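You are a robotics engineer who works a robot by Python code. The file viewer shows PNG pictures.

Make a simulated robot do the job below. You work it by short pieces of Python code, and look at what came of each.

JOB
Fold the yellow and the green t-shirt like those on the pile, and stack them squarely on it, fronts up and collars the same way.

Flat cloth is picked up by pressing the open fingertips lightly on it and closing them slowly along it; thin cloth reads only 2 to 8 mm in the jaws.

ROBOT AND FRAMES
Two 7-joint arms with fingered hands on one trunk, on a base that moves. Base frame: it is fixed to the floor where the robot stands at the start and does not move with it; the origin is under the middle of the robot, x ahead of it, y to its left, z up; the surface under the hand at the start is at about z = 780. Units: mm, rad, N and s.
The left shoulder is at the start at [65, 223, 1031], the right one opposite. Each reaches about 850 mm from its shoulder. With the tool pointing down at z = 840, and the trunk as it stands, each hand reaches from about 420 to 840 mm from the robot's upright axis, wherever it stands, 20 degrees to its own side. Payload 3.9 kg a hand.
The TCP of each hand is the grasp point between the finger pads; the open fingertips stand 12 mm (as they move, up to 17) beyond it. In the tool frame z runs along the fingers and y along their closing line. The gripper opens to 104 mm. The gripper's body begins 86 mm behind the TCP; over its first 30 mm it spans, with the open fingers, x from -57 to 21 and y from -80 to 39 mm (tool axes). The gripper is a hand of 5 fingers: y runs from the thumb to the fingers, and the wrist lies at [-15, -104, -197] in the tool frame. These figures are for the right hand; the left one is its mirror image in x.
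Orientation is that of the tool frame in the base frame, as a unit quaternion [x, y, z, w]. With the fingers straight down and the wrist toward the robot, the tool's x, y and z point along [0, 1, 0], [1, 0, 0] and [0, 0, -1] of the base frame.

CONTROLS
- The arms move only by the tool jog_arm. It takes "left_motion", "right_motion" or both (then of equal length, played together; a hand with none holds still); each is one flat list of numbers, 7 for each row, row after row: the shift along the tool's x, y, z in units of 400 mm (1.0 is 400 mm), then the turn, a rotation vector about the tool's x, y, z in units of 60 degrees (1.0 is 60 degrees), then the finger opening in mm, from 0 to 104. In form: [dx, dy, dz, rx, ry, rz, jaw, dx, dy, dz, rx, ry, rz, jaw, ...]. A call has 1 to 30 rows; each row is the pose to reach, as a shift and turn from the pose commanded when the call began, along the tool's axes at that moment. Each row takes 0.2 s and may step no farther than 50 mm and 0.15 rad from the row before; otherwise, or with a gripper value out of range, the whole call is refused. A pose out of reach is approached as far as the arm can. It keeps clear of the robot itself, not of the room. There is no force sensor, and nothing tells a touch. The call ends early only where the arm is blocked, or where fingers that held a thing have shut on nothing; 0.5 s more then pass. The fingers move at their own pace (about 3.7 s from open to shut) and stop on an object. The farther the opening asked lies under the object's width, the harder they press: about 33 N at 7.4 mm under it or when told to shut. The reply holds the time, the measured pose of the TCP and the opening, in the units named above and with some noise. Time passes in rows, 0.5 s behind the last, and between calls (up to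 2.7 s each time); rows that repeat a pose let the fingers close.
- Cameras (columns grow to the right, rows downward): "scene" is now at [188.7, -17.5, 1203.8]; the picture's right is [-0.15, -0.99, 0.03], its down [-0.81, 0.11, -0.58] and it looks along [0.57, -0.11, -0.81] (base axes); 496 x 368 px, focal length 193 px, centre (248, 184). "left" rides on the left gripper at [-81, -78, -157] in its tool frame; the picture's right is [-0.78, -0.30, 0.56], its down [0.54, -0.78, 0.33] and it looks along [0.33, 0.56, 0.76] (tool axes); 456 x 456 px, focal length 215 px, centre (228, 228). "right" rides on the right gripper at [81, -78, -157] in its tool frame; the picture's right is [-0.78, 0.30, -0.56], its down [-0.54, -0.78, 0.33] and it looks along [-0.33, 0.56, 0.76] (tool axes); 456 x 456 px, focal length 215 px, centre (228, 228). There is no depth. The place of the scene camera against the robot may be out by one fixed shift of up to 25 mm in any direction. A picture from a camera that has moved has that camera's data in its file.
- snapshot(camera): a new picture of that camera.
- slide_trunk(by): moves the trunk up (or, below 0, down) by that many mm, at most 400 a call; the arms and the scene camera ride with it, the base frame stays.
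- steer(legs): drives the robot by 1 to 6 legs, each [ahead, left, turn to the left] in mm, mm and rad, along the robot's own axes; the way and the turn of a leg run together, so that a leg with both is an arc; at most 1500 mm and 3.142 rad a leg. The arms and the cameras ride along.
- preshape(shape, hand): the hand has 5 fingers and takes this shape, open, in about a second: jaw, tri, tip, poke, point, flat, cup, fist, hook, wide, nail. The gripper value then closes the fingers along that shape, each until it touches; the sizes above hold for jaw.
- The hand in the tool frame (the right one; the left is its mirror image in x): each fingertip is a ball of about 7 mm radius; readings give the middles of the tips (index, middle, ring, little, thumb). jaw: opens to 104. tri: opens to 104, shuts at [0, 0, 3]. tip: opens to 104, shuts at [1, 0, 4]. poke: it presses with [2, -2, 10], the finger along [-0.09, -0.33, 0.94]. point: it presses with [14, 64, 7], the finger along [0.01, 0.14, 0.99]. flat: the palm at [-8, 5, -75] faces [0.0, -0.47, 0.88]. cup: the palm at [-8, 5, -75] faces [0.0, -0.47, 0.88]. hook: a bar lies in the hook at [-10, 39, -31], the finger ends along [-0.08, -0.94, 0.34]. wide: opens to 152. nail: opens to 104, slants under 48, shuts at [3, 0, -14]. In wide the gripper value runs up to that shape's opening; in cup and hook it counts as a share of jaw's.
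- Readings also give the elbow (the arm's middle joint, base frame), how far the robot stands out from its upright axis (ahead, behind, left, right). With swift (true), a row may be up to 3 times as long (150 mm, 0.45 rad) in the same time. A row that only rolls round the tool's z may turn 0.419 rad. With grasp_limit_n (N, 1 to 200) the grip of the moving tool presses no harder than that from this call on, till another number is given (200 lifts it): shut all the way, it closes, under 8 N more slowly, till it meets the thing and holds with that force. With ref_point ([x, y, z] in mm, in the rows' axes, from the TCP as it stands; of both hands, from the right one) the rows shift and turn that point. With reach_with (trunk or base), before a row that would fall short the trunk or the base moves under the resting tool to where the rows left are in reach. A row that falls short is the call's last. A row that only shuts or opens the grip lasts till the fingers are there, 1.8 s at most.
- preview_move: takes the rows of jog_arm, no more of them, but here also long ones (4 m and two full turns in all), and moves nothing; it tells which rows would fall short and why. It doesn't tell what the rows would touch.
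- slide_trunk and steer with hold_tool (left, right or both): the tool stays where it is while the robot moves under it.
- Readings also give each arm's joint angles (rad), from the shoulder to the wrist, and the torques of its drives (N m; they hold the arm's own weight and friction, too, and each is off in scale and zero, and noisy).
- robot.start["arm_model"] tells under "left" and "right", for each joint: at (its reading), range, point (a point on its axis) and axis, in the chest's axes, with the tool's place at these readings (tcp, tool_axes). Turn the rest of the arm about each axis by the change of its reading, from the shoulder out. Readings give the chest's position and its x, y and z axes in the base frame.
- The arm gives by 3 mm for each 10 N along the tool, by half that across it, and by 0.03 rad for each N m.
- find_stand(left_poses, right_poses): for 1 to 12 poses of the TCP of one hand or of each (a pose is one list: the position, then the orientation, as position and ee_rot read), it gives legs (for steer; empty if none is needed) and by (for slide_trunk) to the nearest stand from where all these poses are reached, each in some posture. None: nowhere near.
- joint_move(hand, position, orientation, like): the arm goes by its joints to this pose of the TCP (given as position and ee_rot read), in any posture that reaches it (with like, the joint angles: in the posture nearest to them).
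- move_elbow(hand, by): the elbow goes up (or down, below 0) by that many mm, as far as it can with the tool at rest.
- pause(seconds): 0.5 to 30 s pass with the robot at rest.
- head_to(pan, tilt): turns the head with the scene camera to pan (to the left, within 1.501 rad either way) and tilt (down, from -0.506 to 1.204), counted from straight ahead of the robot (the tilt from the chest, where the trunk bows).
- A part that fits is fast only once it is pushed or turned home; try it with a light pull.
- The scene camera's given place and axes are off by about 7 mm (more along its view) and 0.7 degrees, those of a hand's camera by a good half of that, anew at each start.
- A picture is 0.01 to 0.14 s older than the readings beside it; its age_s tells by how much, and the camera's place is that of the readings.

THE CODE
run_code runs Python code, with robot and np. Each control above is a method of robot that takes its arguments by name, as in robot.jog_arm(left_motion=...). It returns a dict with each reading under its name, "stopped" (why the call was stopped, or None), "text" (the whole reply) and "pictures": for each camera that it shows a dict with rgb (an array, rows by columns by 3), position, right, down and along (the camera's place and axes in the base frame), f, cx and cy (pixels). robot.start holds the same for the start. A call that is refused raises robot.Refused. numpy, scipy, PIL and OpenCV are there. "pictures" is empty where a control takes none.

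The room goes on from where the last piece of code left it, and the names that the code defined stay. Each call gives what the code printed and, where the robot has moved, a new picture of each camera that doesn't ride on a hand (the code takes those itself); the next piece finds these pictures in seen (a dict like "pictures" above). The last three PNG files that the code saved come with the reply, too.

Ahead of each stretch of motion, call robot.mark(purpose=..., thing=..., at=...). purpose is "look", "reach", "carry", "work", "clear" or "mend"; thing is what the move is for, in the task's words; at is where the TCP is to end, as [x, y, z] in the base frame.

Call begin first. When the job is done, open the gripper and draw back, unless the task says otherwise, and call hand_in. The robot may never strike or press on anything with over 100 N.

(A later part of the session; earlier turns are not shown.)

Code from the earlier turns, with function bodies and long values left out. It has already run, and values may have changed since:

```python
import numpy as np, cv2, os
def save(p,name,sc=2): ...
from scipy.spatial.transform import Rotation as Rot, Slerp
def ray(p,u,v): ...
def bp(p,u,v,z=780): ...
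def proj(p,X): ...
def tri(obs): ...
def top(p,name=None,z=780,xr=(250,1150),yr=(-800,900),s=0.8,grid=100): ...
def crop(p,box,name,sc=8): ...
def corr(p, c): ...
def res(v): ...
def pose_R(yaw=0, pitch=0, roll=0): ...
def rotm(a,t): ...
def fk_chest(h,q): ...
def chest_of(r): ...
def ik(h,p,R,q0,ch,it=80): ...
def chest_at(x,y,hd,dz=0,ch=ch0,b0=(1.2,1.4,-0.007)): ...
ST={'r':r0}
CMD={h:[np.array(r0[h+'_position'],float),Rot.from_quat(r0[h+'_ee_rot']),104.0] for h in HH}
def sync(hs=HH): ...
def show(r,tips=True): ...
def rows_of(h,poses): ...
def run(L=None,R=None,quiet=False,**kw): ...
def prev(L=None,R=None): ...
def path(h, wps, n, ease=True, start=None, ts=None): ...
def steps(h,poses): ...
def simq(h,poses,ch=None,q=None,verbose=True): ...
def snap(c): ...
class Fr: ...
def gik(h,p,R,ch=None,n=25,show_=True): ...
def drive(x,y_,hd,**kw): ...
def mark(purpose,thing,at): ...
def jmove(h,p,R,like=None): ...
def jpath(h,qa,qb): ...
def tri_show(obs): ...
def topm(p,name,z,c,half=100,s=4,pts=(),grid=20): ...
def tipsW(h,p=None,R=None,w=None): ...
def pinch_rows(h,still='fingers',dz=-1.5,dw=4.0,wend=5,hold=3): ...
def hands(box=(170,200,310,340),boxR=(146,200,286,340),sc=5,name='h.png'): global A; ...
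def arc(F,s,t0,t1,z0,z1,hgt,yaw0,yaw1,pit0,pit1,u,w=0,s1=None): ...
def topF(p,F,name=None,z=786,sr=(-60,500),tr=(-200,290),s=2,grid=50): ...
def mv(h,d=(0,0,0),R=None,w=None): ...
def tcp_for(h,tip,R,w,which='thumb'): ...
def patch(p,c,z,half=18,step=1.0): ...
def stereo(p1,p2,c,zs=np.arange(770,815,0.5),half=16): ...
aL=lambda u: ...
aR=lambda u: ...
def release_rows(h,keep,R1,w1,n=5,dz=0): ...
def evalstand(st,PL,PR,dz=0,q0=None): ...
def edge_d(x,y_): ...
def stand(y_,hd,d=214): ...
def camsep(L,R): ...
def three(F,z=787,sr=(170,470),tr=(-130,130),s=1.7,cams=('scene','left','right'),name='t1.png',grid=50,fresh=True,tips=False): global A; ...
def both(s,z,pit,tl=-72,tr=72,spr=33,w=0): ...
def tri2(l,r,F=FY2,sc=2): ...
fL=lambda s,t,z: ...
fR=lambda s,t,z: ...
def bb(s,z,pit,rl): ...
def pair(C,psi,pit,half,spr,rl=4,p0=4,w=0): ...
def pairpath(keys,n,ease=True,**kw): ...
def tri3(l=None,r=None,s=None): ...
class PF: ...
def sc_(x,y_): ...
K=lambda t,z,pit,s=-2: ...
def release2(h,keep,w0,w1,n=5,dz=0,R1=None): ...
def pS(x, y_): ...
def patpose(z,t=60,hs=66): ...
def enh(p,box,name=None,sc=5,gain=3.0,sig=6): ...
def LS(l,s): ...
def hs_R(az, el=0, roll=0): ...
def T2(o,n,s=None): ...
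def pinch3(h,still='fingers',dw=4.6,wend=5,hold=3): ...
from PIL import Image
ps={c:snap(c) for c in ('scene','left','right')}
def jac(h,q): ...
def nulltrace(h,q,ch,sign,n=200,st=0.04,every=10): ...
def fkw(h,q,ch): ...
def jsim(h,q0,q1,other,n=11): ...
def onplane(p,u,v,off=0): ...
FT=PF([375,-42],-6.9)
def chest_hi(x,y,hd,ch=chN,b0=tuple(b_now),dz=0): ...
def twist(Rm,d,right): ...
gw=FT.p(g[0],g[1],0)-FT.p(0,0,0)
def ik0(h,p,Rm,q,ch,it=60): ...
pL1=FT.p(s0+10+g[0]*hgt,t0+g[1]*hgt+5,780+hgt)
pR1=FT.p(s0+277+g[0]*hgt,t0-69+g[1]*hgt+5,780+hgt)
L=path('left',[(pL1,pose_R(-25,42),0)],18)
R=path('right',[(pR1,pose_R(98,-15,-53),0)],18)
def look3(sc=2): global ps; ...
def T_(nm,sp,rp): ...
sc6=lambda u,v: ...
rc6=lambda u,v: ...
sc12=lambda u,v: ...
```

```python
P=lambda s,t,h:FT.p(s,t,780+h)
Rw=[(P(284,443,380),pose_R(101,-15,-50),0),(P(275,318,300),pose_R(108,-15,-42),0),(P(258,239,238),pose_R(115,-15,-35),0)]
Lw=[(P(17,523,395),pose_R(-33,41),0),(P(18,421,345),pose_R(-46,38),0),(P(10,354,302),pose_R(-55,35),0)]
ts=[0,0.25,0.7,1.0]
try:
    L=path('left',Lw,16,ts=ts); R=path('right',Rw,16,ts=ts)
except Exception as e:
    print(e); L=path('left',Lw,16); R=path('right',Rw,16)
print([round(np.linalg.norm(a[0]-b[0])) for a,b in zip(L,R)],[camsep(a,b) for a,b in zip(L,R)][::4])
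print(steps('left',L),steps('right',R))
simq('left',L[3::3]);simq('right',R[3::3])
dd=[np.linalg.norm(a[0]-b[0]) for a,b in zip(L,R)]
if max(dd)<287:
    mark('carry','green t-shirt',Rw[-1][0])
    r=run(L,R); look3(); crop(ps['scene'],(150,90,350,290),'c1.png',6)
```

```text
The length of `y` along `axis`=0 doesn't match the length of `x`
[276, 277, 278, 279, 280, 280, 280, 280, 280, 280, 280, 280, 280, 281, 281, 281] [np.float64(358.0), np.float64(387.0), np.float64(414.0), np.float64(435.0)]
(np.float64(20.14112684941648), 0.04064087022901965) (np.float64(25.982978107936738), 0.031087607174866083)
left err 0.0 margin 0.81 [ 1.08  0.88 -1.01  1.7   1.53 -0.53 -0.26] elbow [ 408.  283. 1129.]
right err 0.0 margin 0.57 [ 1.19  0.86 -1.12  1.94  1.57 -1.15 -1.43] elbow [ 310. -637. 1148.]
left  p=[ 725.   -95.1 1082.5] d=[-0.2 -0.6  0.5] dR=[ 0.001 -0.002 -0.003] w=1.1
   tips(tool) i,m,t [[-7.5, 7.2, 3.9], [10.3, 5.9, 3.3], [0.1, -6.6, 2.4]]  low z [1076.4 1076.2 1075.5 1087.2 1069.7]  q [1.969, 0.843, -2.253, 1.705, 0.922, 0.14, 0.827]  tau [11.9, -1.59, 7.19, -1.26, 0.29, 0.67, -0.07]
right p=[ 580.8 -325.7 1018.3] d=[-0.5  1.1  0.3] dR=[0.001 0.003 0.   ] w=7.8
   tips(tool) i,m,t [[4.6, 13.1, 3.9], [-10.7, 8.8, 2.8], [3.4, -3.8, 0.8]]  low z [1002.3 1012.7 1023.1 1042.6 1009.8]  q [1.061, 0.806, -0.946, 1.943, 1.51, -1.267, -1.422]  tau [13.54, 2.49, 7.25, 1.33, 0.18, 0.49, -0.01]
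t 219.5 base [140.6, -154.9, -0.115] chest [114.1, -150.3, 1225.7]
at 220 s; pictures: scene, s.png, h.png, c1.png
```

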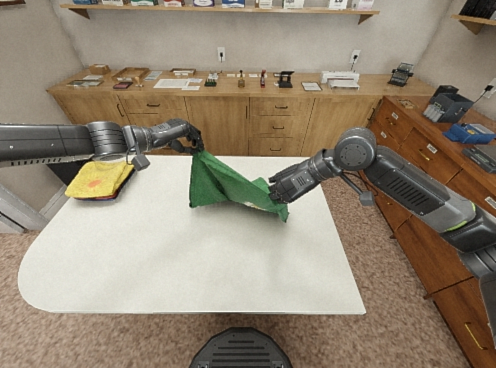

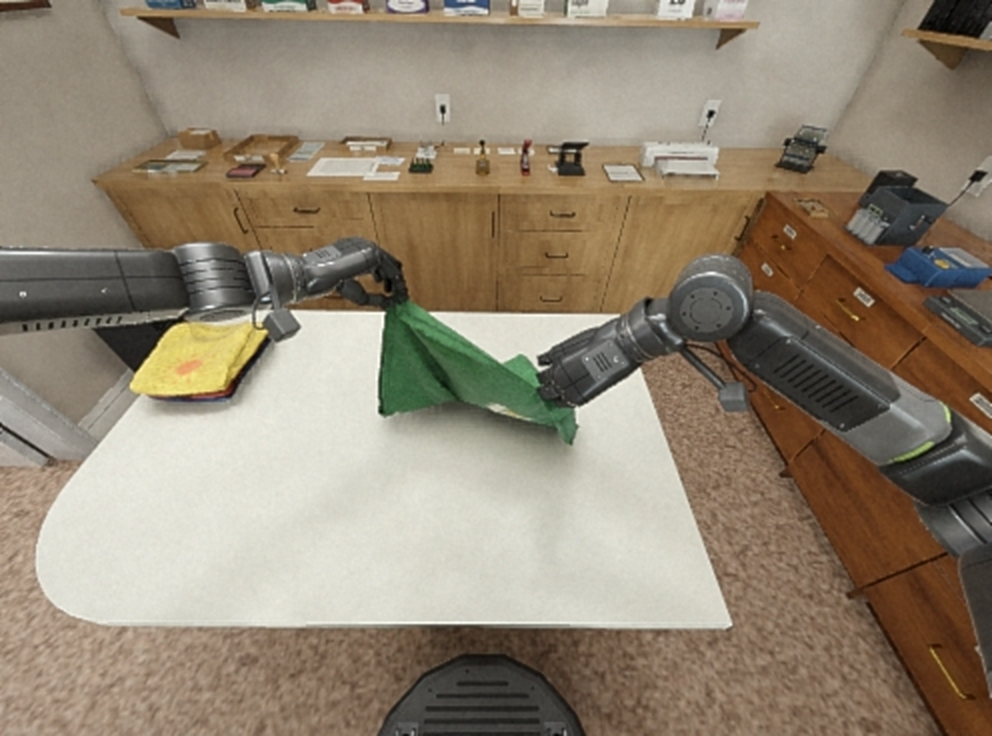

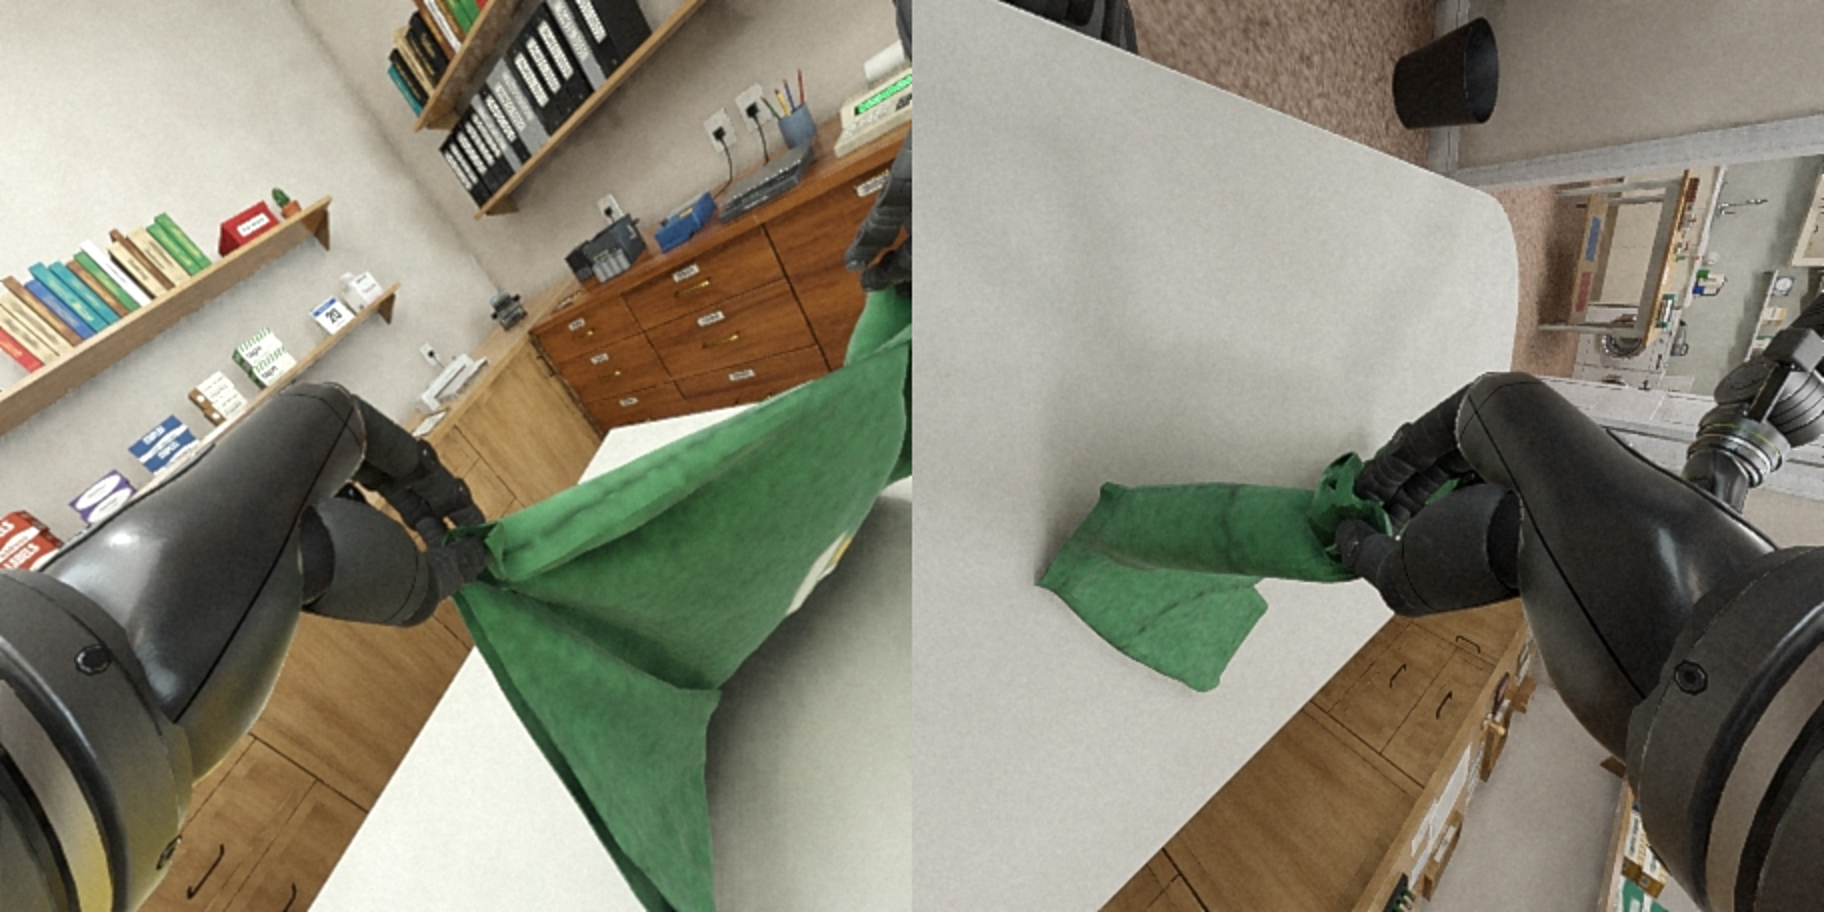

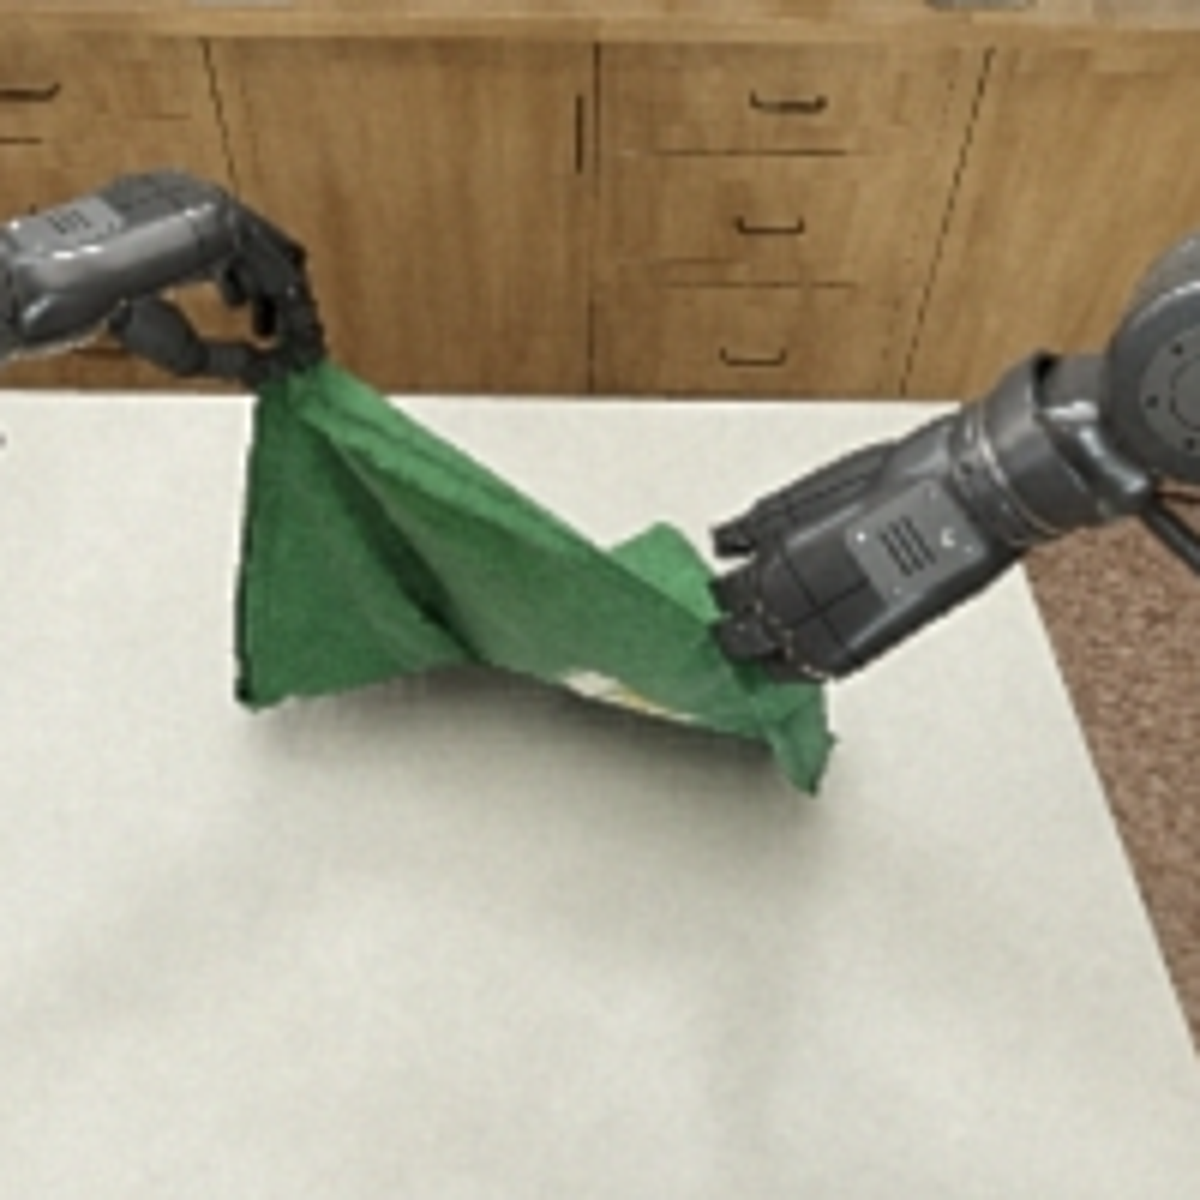

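```python
sc6=lambda u,v:(150+u/6-.5,90+v/6-.5); r2=lambda u,v:((u-912)/2-.5,v/2-.5); l2=lambda u,v:(u/2-.5,v/2-.5)
def T3(nm,s=None,l=None,r=None):
    o=[(ps[c],*q) for c,q in (('scene',s),('left',l),('right',r)) if q is not None]
    X,res=tri(o); print(nm,'s,t',np.round(FT.st(X)),'h',round(X[2]-780),np.round(res,1).tolist()); return X
T3('near collar',s=sc6(812,795),r=r2(1107,483))
T3('far collar',s=sc6(834,740),r=r2(1040,585))
T3('kink',s=sc6(478,662),l=l2(718,690))
T3('cuff low',s=sc6(665,522),r=r2(1268,604))
for nm,q in (('far cuff up',(1212,690)),('far cuff low',(1268,604)),('far shoulder',(1125,648)),('far collar',(1040,585)),('armpit',(1250,585))):
    print(nm,np.round(FT.st(bp(ps['right'],*r2(*q),784))))
for z in (785,800,820,840): print('far hem at',z,np.round(FT.st(bp(ps['scene'],*sc6(250,712),z))),round(np.linalg.norm(bp(ps['scene'],*sc6(250,712),z)-CMD['left'][0])))
crop(ps['right'],(50,200,260,360),'c1.png',7)
print(ST['r']['left_elbow'])
```

```text
near collar s,t [291. 254.] h 59 [[0.2, 0.6], [1.2, 1.3]]
far collar s,t [328. 342.] h -9 [[0.1, 0.3], [0.6, 0.6]]
kink s,t [ 85. 377.] h 35 [[0.2, -0.4], [1.1, 1.2]]
cuff low s,t [207. 402.] h 110 [[-0.1, 5.7], [7.0, 11.4]]
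far cuff up [224. 538.]
far cuff low [141. 480.]
far shoulder [291. 424.]
far collar [331. 333.]
armpit [162. 440.]
far hem at 785 [-70. 354.] 308
far hem at 800 [-65. 343.] 292
far hem at 820 [-58. 328.] 272
far hem at 840 [-52. 313.] 253
[422.0, 273.0, 1301.0]
at 220 s; pictures: c1.png
```

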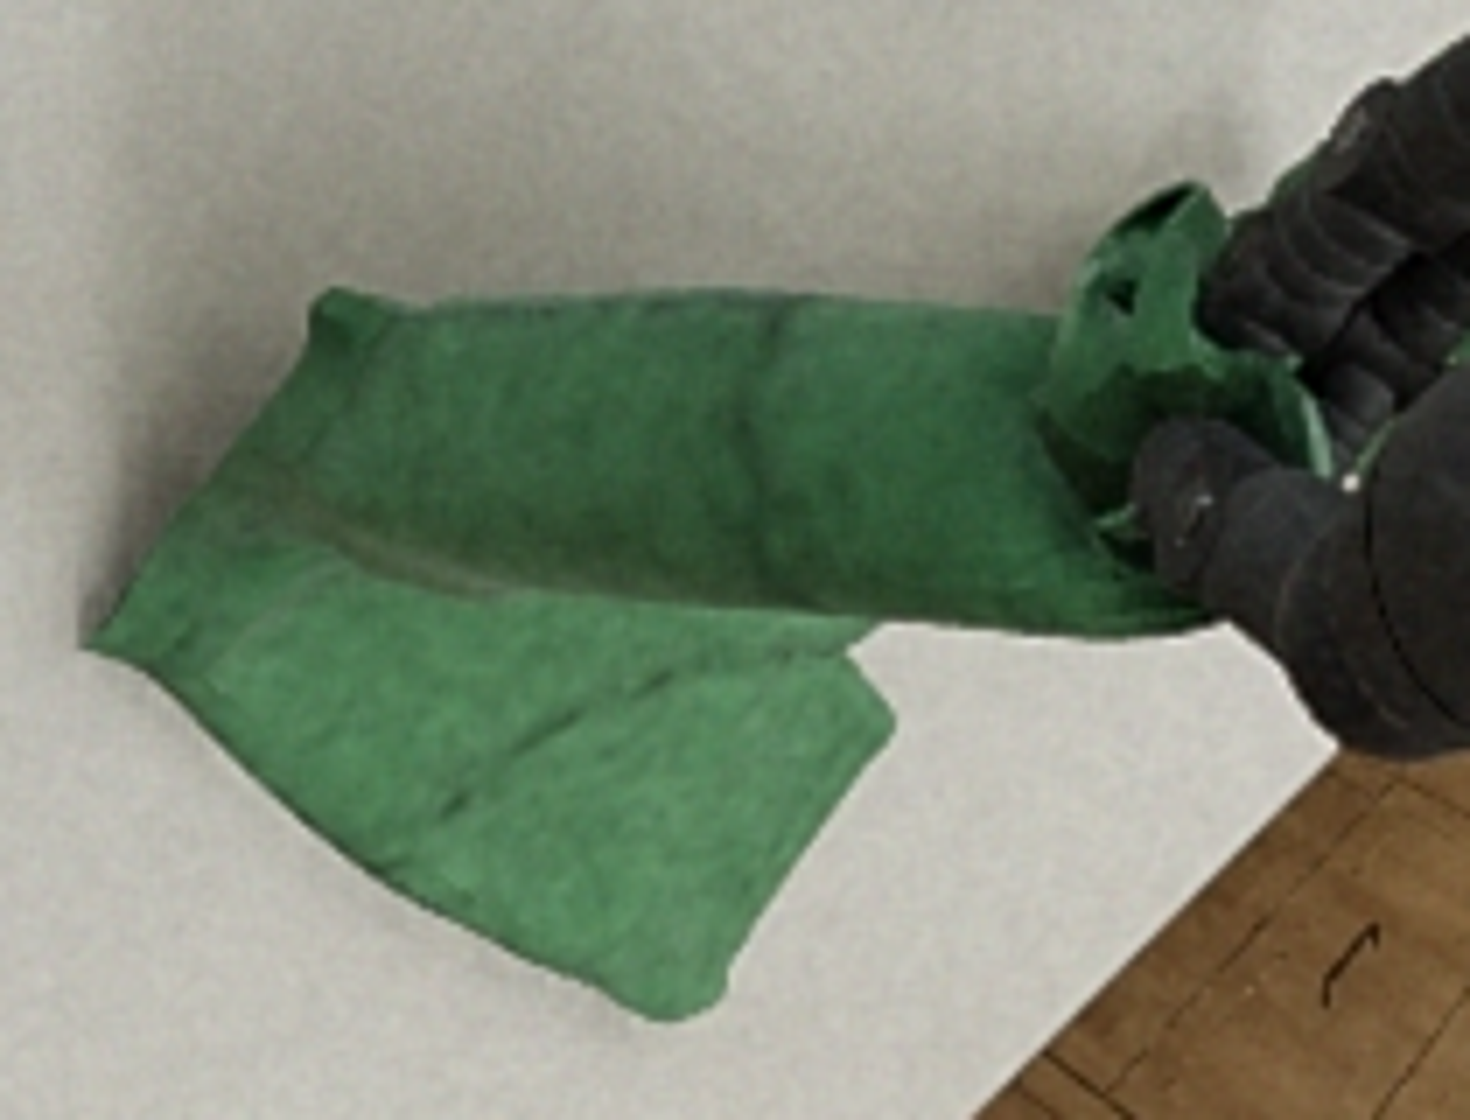

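```python
r=ST['r']; ch=chest_of(r); qL=np.array(r['left_joint angles'])
for sg in (1,-1):
    print('sign',sg); nulltrace('left',qL,ch,sg,n=130,every=15)
Rw=[(P(256,237,232),pose_R(116,-15,-34),0),(P(245,212,205),pose_R(118,-15,-33),0),(P(228,180,165),pose_R(120,-15,-32),0),(P(212,150,125),pose_R(122,-15,-30),0)]
Lw=[(P(7,369,266),pose_R(-54,30),0),(P(-5,335,228),pose_R(-50,28),0),(P(-22,298,180),pose_R(-44,27),0),(P(-38,262,138),pose_R(-38,27),0)]
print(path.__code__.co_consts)
```

```text
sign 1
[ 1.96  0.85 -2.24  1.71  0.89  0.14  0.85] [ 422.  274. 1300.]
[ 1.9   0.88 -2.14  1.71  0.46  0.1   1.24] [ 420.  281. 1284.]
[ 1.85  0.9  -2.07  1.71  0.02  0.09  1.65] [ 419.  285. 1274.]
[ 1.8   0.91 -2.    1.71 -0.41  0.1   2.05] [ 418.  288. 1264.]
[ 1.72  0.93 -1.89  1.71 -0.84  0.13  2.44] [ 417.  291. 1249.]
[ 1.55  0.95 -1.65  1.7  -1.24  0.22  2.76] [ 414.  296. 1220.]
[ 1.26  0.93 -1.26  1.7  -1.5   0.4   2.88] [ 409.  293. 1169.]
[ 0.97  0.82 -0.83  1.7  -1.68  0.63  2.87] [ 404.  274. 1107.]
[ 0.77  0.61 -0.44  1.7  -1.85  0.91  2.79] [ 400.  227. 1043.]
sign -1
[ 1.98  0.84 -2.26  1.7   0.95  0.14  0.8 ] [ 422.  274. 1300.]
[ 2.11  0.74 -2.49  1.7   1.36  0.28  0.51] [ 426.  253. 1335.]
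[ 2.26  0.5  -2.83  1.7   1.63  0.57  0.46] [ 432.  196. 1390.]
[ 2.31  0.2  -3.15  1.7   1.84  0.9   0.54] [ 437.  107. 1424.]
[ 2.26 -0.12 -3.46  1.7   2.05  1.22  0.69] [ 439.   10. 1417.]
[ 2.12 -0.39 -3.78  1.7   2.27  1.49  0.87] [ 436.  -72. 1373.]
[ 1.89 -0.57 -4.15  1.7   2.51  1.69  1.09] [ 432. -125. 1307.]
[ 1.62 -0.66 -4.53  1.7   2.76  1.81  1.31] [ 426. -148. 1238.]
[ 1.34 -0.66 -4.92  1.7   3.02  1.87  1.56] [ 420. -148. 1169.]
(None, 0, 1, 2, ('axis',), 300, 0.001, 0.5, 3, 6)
at 220 s; pictures: none, as the robot has not moved
```

```python
def dsim(h,poses,q,ch,every=2,lam=0.05):
    q=np.array(q,float)
    for i,(p,Rm,w) in enumerate(poses):
        pt=ch[1].T@(p-ch[0]); Rt_=ch[1].T@Rm.as_matrix()
        for k in range(12):
            x,Rx,pts,axs,J=jac(h,q)
            e=np.r_[(pt-x)/300,Rot.from_matrix(Rt_@Rx.T).as_rotvec()]
            q+=J.T@np.linalg.solve(J@J.T+lam**2*np.eye(6),e)
        if i%every==every-1: print(h,i,np.round(q,2),round(np.linalg.norm(e),3),np.round(ch[0]+ch[1]@pts[3]))
    return q
ts=[0.22,0.48,0.74,1.0]
L=path('left',Lw,16); R=path('right',Rw,16)
try:
    L=path('left',Lw,16,ts=ts); R=path('right',Rw,16,ts=ts)
except Exception as e: print(e)
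print([round(np.linalg.norm(a[0]-b[0])) for a,b in zip(L,R)])
for a,b in zip(L[1::2],R[1::2]): print(FT.st(a[0]).round(),round(a[0][2]-780),FT.st(b[0]).round(),round(b[0][2]-780))
dsim('left',L,qL,ch); dsim('right',R,r['right_joint angles'],ch,4)
```

```text
[282, 283, 284, 284, 283, 282, 280, 279, 278, 278, 277, 276, 276, 275, 275, 274]
[  9. 364.] 288 [258. 239.] 237
[  7. 369.] 269 [256. 237.] 233
[  3. 357.] 248 [252. 228.] 222
[ -6. 332.] 225 [244. 210.] 202
[-16. 310.] 196 [234. 191.] 179
[-26. 290.] 170 [224. 173.] 156
[-33. 274.] 151 [217. 160.] 138
[-38. 262.] 138 [212. 150.] 125
left 1 [ 1.98  0.78 -2.32  1.64  0.92  0.17  0.87] 0.0 [ 433.  257. 1308.]
left 3 [ 1.96  0.74 -2.35  1.61  0.92  0.17  0.89] 0.0 [ 440.  248. 1306.]
left 5 [ 1.88  0.8  -2.25  1.66  0.92  0.07  0.81] 0.0 [ 436.  263. 1283.]
left 7 [ 1.66  0.94 -1.98  1.77  0.85 -0.12  0.73] 0.0 [ 416.  294. 1234.]
left 9 [ 1.39  1.02 -1.72  1.86  0.64 -0.25  0.81] 0.0 [ 394.  312. 1187.]
left 11 [ 1.18  1.06 -1.55  1.93  0.43 -0.34  0.93] 0.0 [ 373.  322. 1156.]
left 13 [ 1.02  1.09 -1.44  1.98  0.27 -0.39  1.03] 0.0 [ 355.  329. 1136.]
left 15 [ 0.91  1.1  -1.37  2.01  0.16 -0.42  1.1 ] 0.0 [ 344.  333. 1125.]
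right 3 [ 1.06  0.8  -0.96  1.92  1.51 -1.27 -1.44] 0.0 [ 311. -623. 1116.]
right 7 [ 0.99  0.81 -0.99  2.    1.46 -1.24 -1.42] 0.0 [ 302. -623. 1103.]
right 11 [ 0.9   0.8  -1.06  2.07  1.35 -1.18 -1.38] 0.0 [ 292. -619. 1081.]
right 15 [ 0.84  0.77 -1.12  2.09  1.27 -1.15 -1.35] 0.0 [ 288. -612. 1066.]
at 220 s; pictures: none, as the robot has not moved
```

```python
mark('carry','green t-shirt',Rw[-1][0])
r=run(L,R); look3(); crop(ps['scene'],(150,110,350,310),'c1.png',6)
print(ST['r']['left_elbow'])
```

```text
left  p=[639.7 -35.8 917.9] d=[ 0.  -0.  -0.1] dR=[-0.002  0.002  0.002] w=1.0
   tips(tool) i,m,t [[-7.5, 7.2, 3.9], [10.3, 5.9, 3.3], [0.1, -6.6, 2.4]]  low z [910.7 910.6 910.6 922.8 905.8]  q [0.932, 1.103, -1.403, 2.007, 0.124, -0.419, 1.143]  tau [8.86, 5.67, 6.61, 2.34, -0.11, 0.42, -0.03]
right p=[ 498.1 -270.   904.8] d=[-0.3  0.5 -0.2] dR=[ 0.004 -0.003 -0.006] w=7.8
   tips(tool) i,m,t [[4.6, 13.1, 3.9], [-10.7, 8.8, 2.8], [3.4, -3.8, 0.8]]  low z [888.9 898.4 907.8 926.9 896.5]  q [0.833, 0.771, -1.11, 2.096, 1.258, -1.15, -1.347]  tau [10.89, 2.99, 6.04, 2.62, 0.17, 0.49, 0.06]
t 224.2 base [140.6, -154.9, -0.115] chest [113.0, -149.9, 1227.0]
[345.0, 332.0, 1130.0]
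at 224 s; pictures: scene, s.png, h.png, c1.png
```

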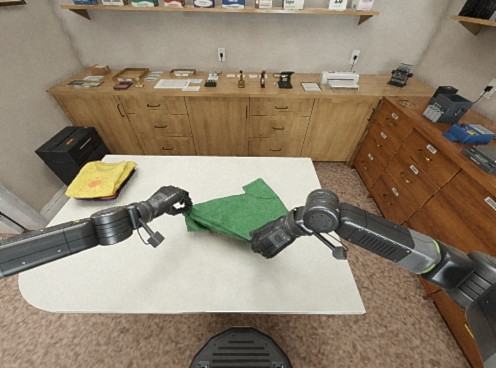

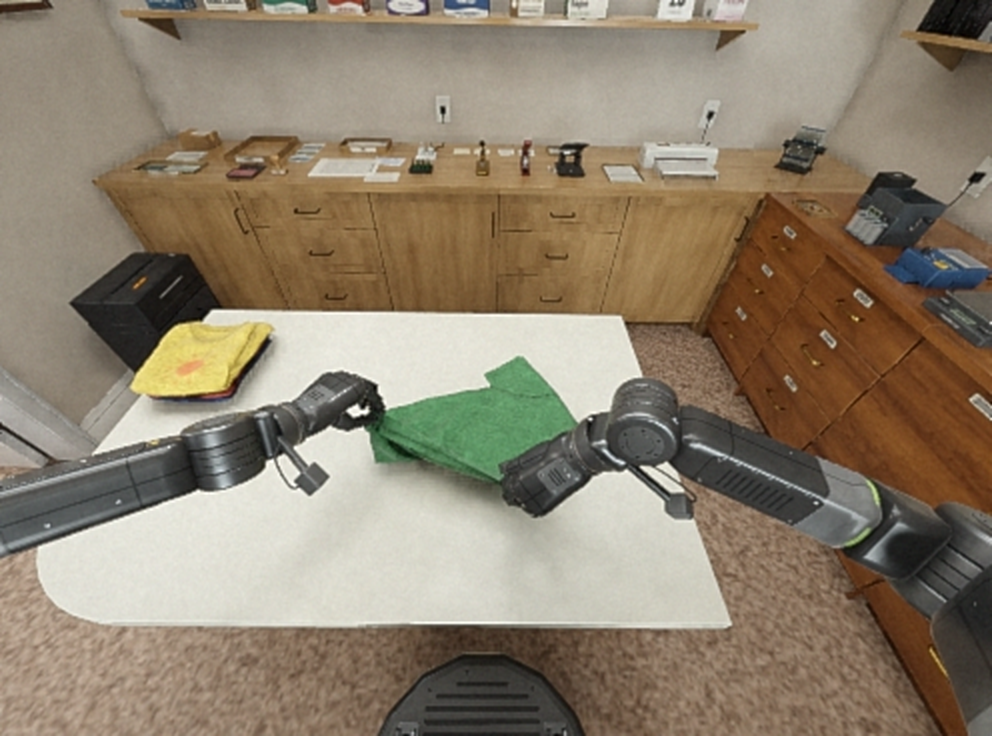

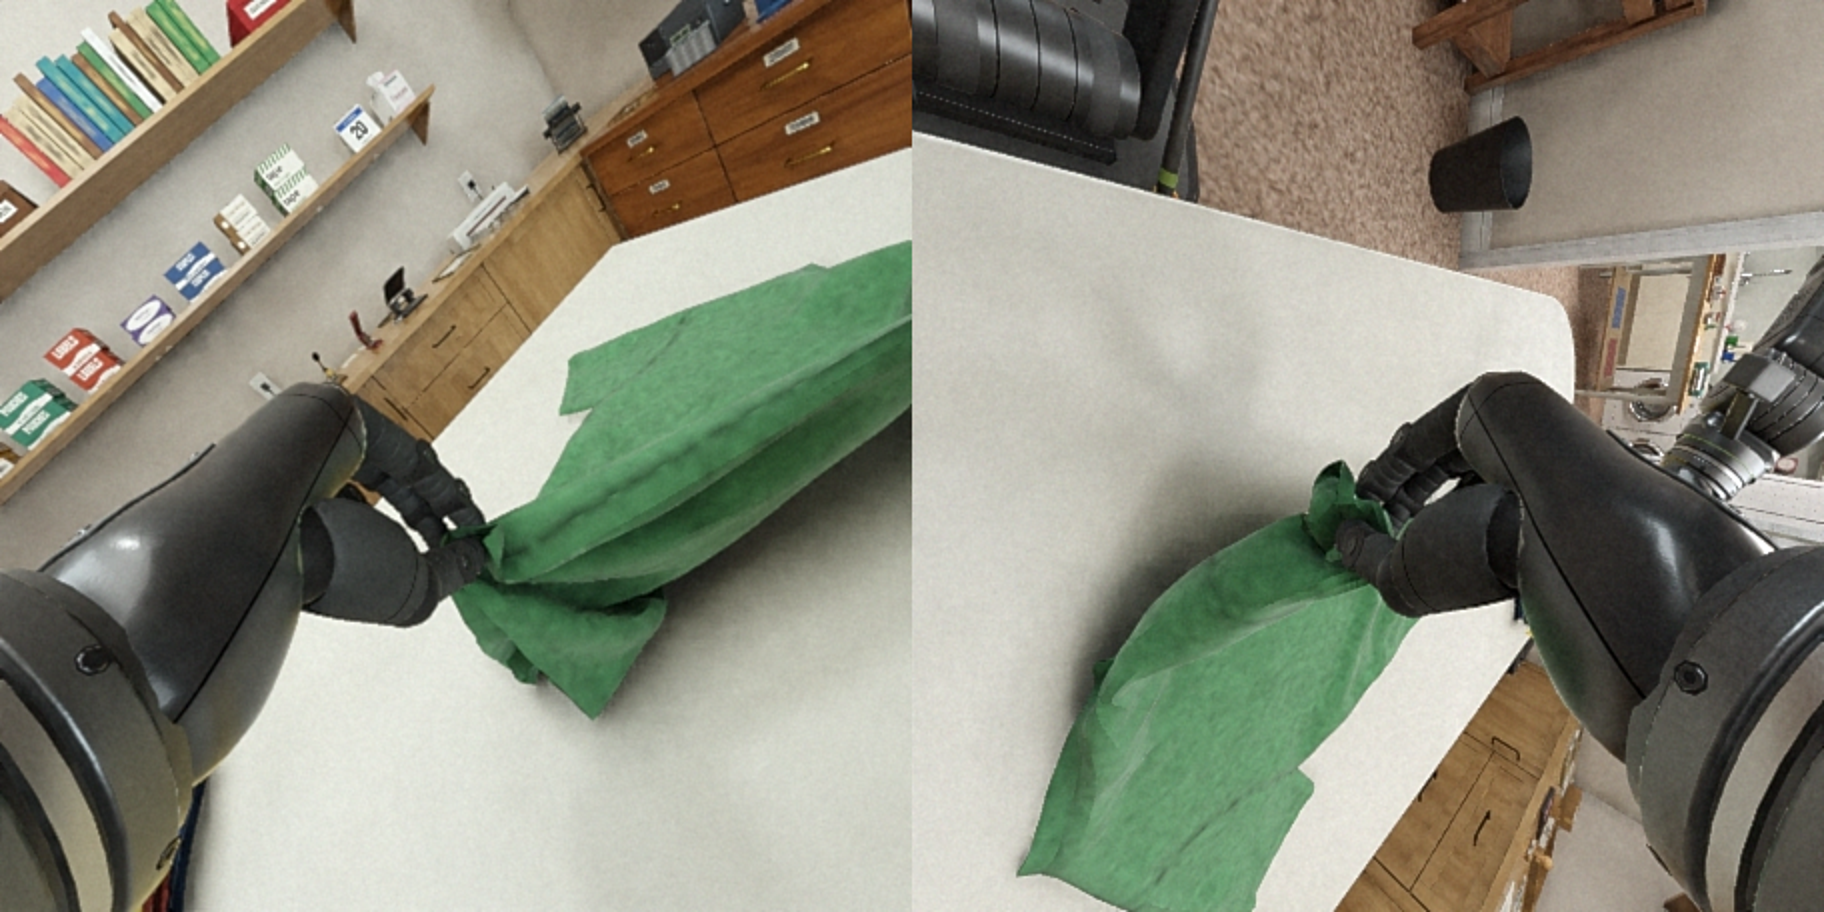

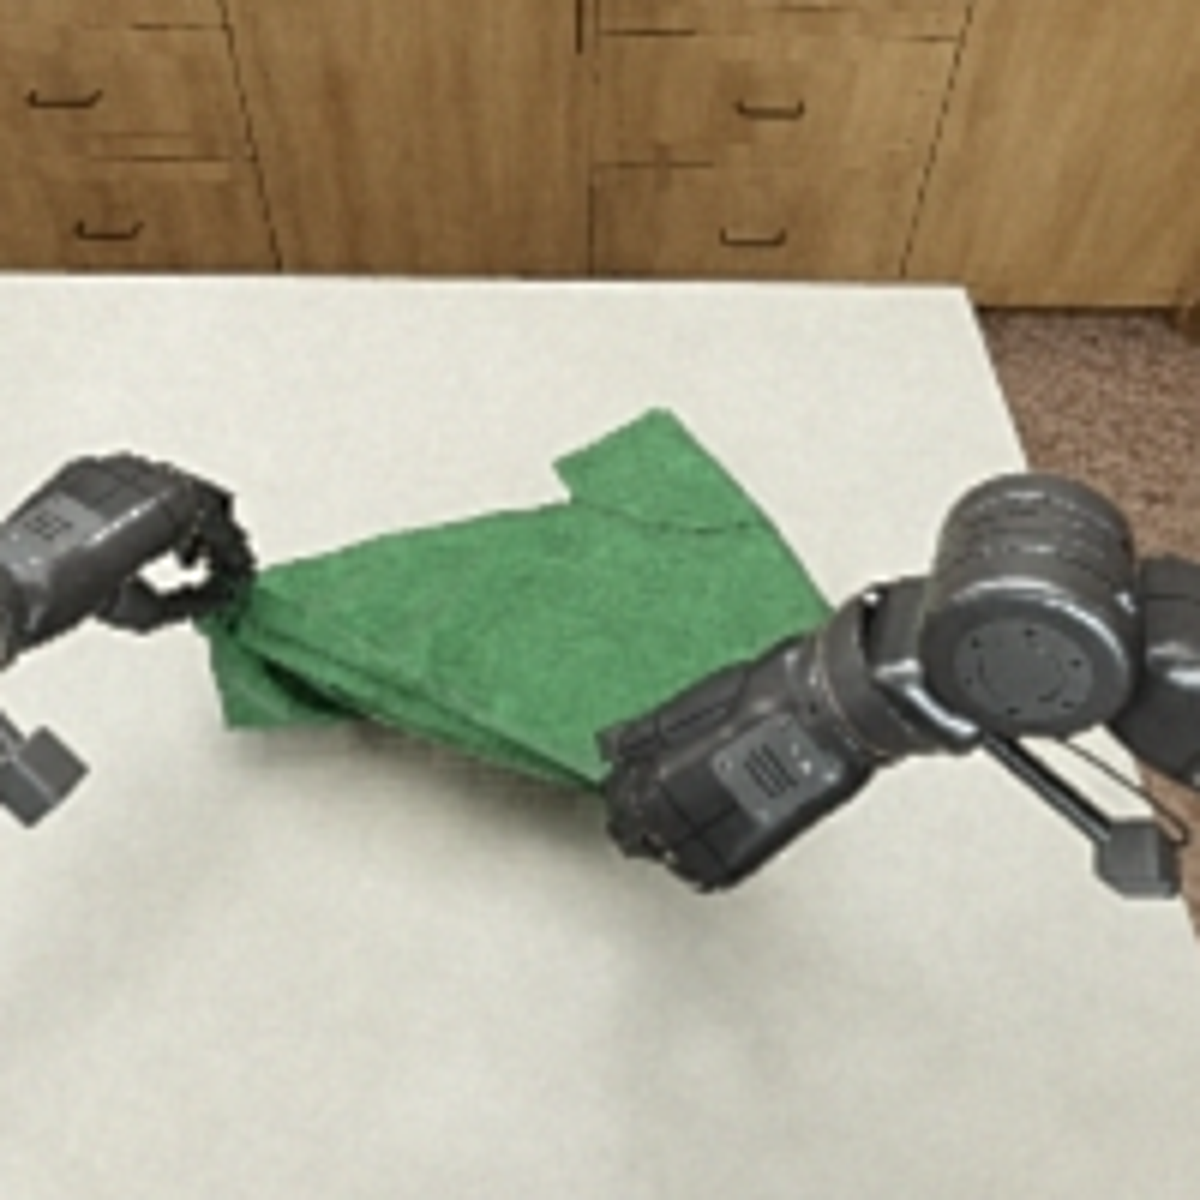

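```python
crop(ps['left'],(200,240,400,380),'c1.png',7)
enh(ps['right'],(40,210,270,456),'c2.png',5,1.6,8)
topF(ps['scene'],FT,'t1.png',z=784,sr=(-200,450),tr=(0,600),s=1.6)
```

```text
at 224 s; pictures: c1.png, c2.png, t1.png
```

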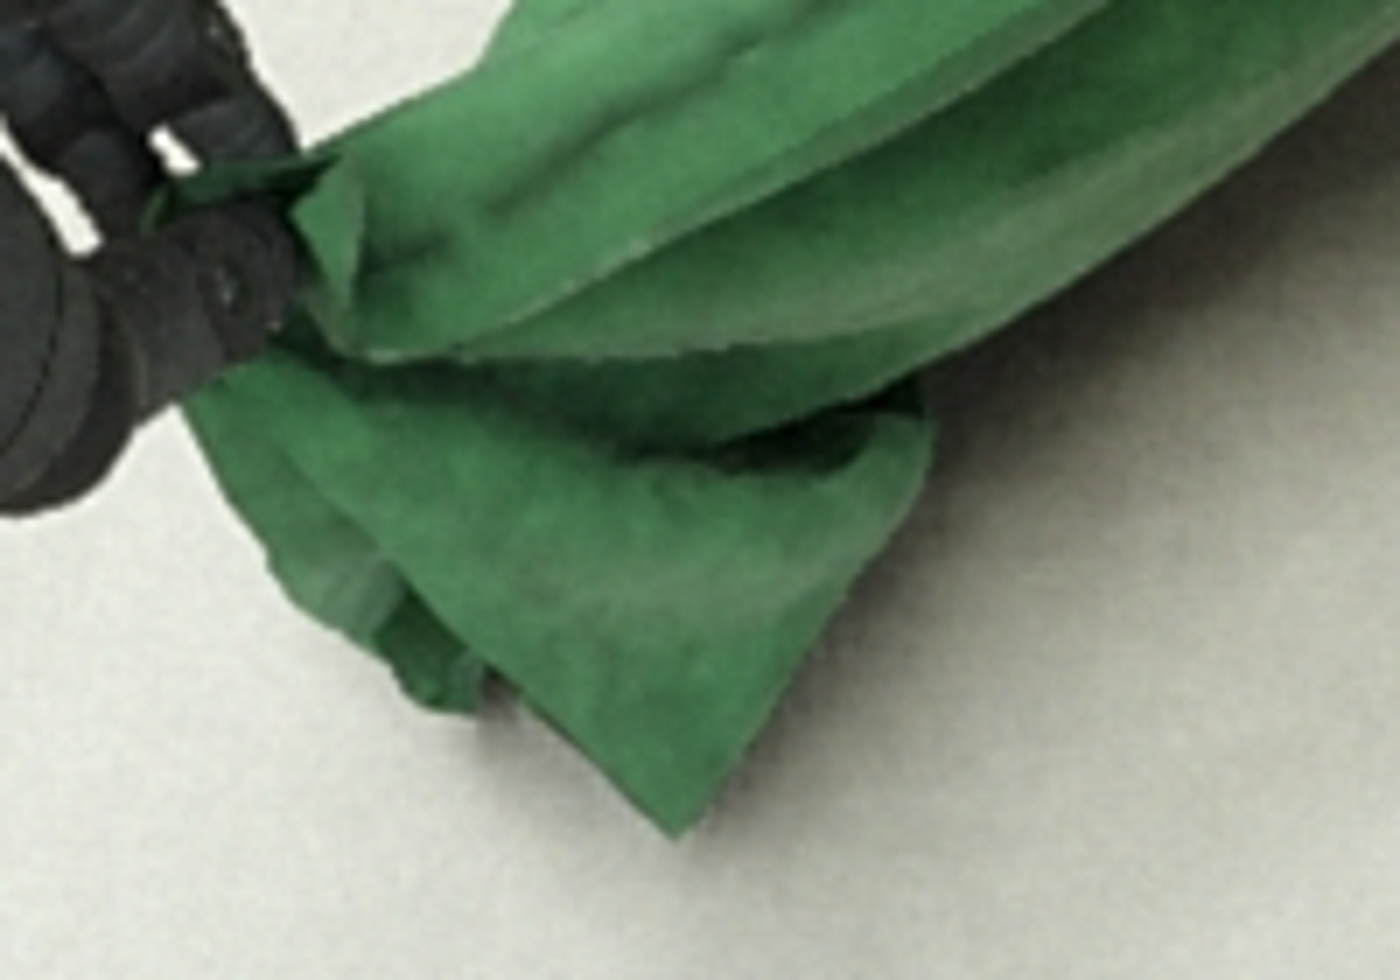

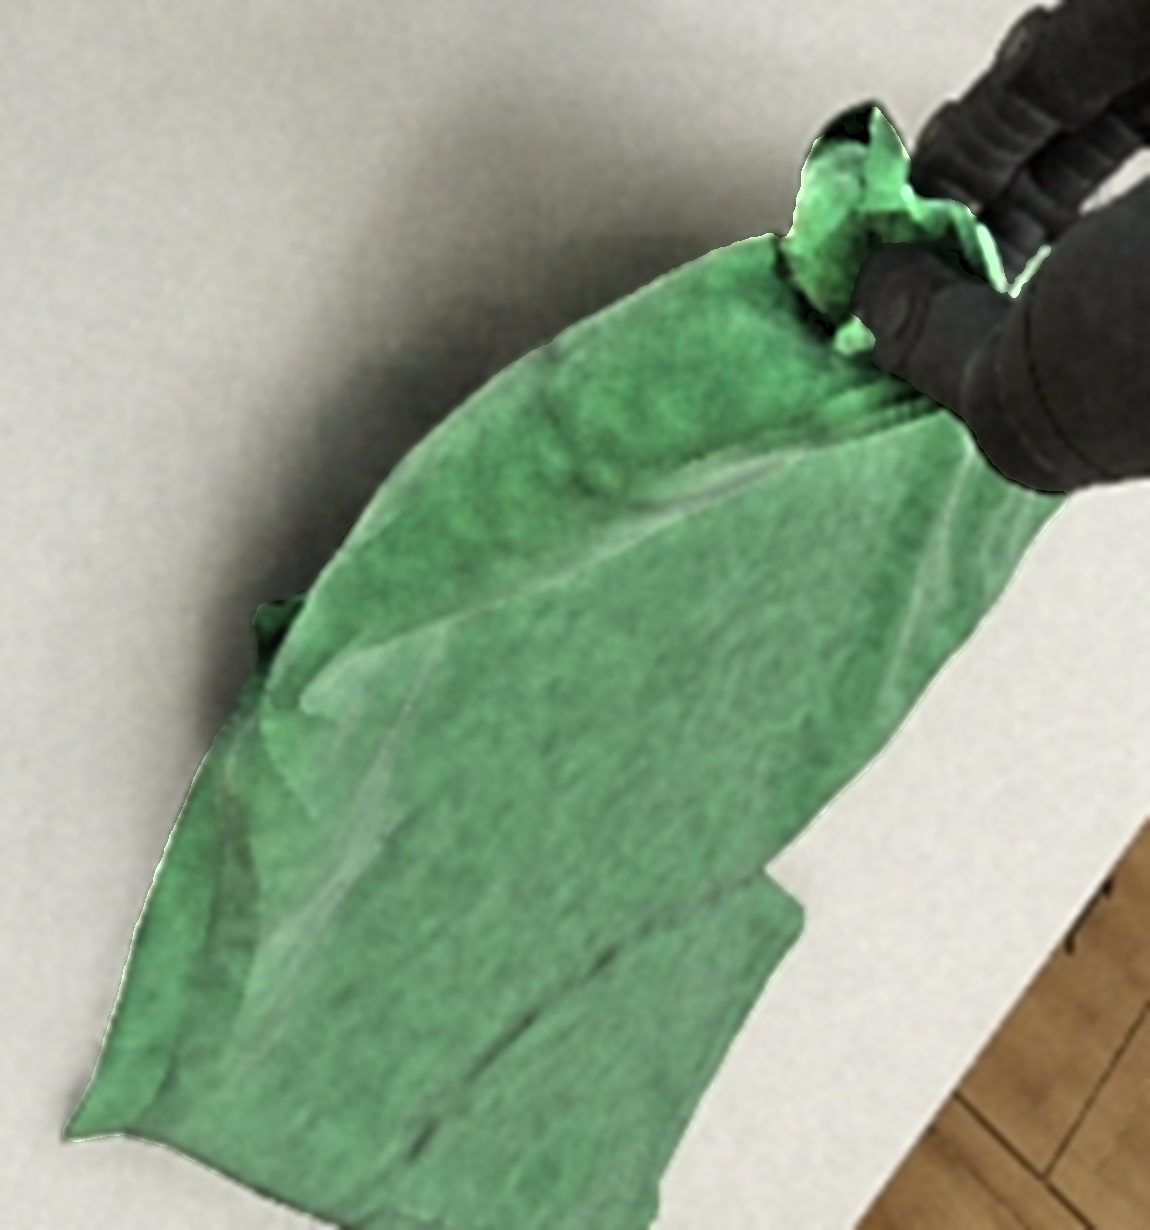

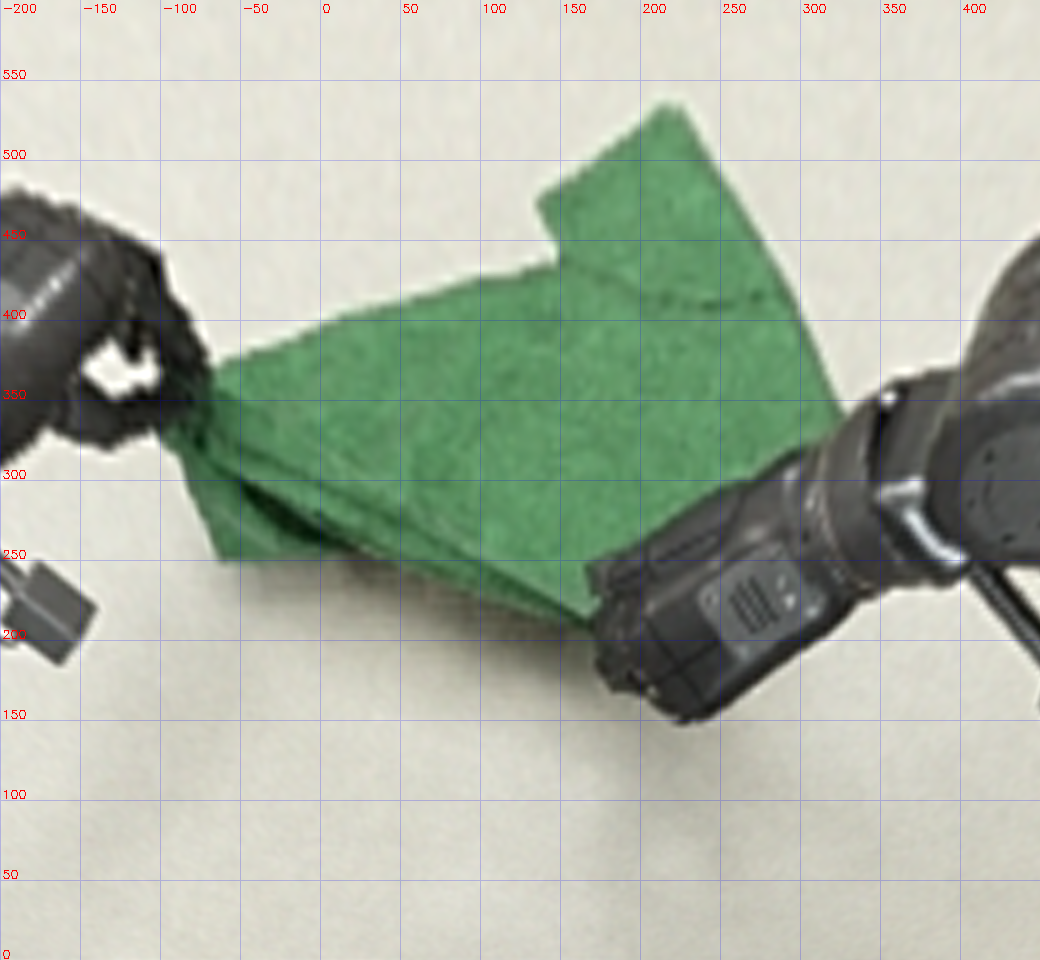

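```python
print('near collar tip',FT.st(bp(ps['right'],40+258/5,210+603/5,786)).round(),'far',FT.st(bp(ps['right'],40+65/5,210+1138/5,784)).round())
Rw=[(P(238,205,185),pose_R(118,-15,-33),0),(P(262,270,242),pose_R(114,-15,-37),0),(P(283,340,285),pose_R(110,-15,-42),0)]
Lw=[(P(-14,322,222),pose_R(-36,27),0),(P(4,384,278),pose_R(-34,26),0),(P(15,436,298),pose_R(-32,25),0)]
ts=[0.36,0.7,1.0]
L=path('left',Lw,14,ts=ts); R=path('right',Rw,14,ts=ts)
dd=[round(np.linalg.norm(a[0]-b[0])) for a,b in zip(L,R)]; print(dd,steps('left',L),steps('right',R))
r=ST['r']; ch=chest_of(r)
dsim('left',L,r['left_joint angles'],ch,3); dsim('right',R,r['right_joint angles'],ch,7)
if max(dd)<=287:
    mark('mend','green t-shirt',Lw[-1][0])
    r=run(L,R); look3(); crop(ps['scene'],(150,80,350,280),'c1.png',6)
```

```text
near collar tip [291. 232.] far [340. 331.]
[275, 276, 277, 278, 280, 281, 282, 284, 284, 285, 285, 285, 285, 285] (np.float64(23.984825698858415), 0.010801686911366444) (np.float64(23.74549695755947), 0.02350955685197743)
left 2 [ 1.12  1.06 -1.47  1.99  0.33 -0.48  1.05] 0.0 [ 369.  322. 1149.]
left 5 [ 1.32  0.97 -1.52  1.91  0.55 -0.55  0.95] 0.0 [ 402.  301. 1175.]
left 8 [ 1.48  0.84 -1.56  1.74  0.77 -0.58  0.84] 0.0 [ 435.  270. 1203.]
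left 11 [ 1.55  0.73 -1.58  1.57  0.9  -0.58  0.75] 0.0 [ 456.  240. 1218.]
right 6 [ 1.    0.79 -0.98  1.94  1.46 -1.23 -1.45] 0.0 [ 305. -620. 1105.]
right 13 [ 1.17  0.71 -0.89  1.59  1.55 -1.27 -1.65] 0.0 [ 341. -604. 1135.]
left  p=[ 806.2 -109.  1077.5] d=[ 0.2  0.3 -0.5] dR=[-0.006 -0.001  0.001] w=1.0
   tips(tool) i,m,t [[-7.5, 7.2, 3.9], [10.3, 5.9, 3.3], [0.1, -6.6, 2.4]]  low z [1070.1 1070.  1070.1 1082.4 1065.5]  q [1.55, 0.698, -1.566, 1.508, 0.934, -0.586, 0.71]  tau [12.98, 1.46, 7.93, 0.11, -0.19, 0.75, 0.02]
right p=[ 678.7 -364.8 1064.6] d=[ 0.2 -1.  -0.4] dR=[ 0.     0.    -0.004] w=7.8
   tips(tool) i,m,t [[4.6, 13.1, 3.9], [-10.7, 8.8, 2.8], [3.4, -3.8, 0.8]]  low z [1048.4 1060.2 1071.9 1091.9 1055.8]  q [1.169, 0.717, -0.895, 1.611, 1.548, -1.262, -1.639]  tau [15.83, 2.07, 7.25, 2.02, 0.27, 0.64, 0.1]
t 228.1 base [140.6, -154.9, -0.115] chest [114.8, -150.8, 1226.7]
at 228 s; pictures: scene, s.png, h.png, c1.png
```

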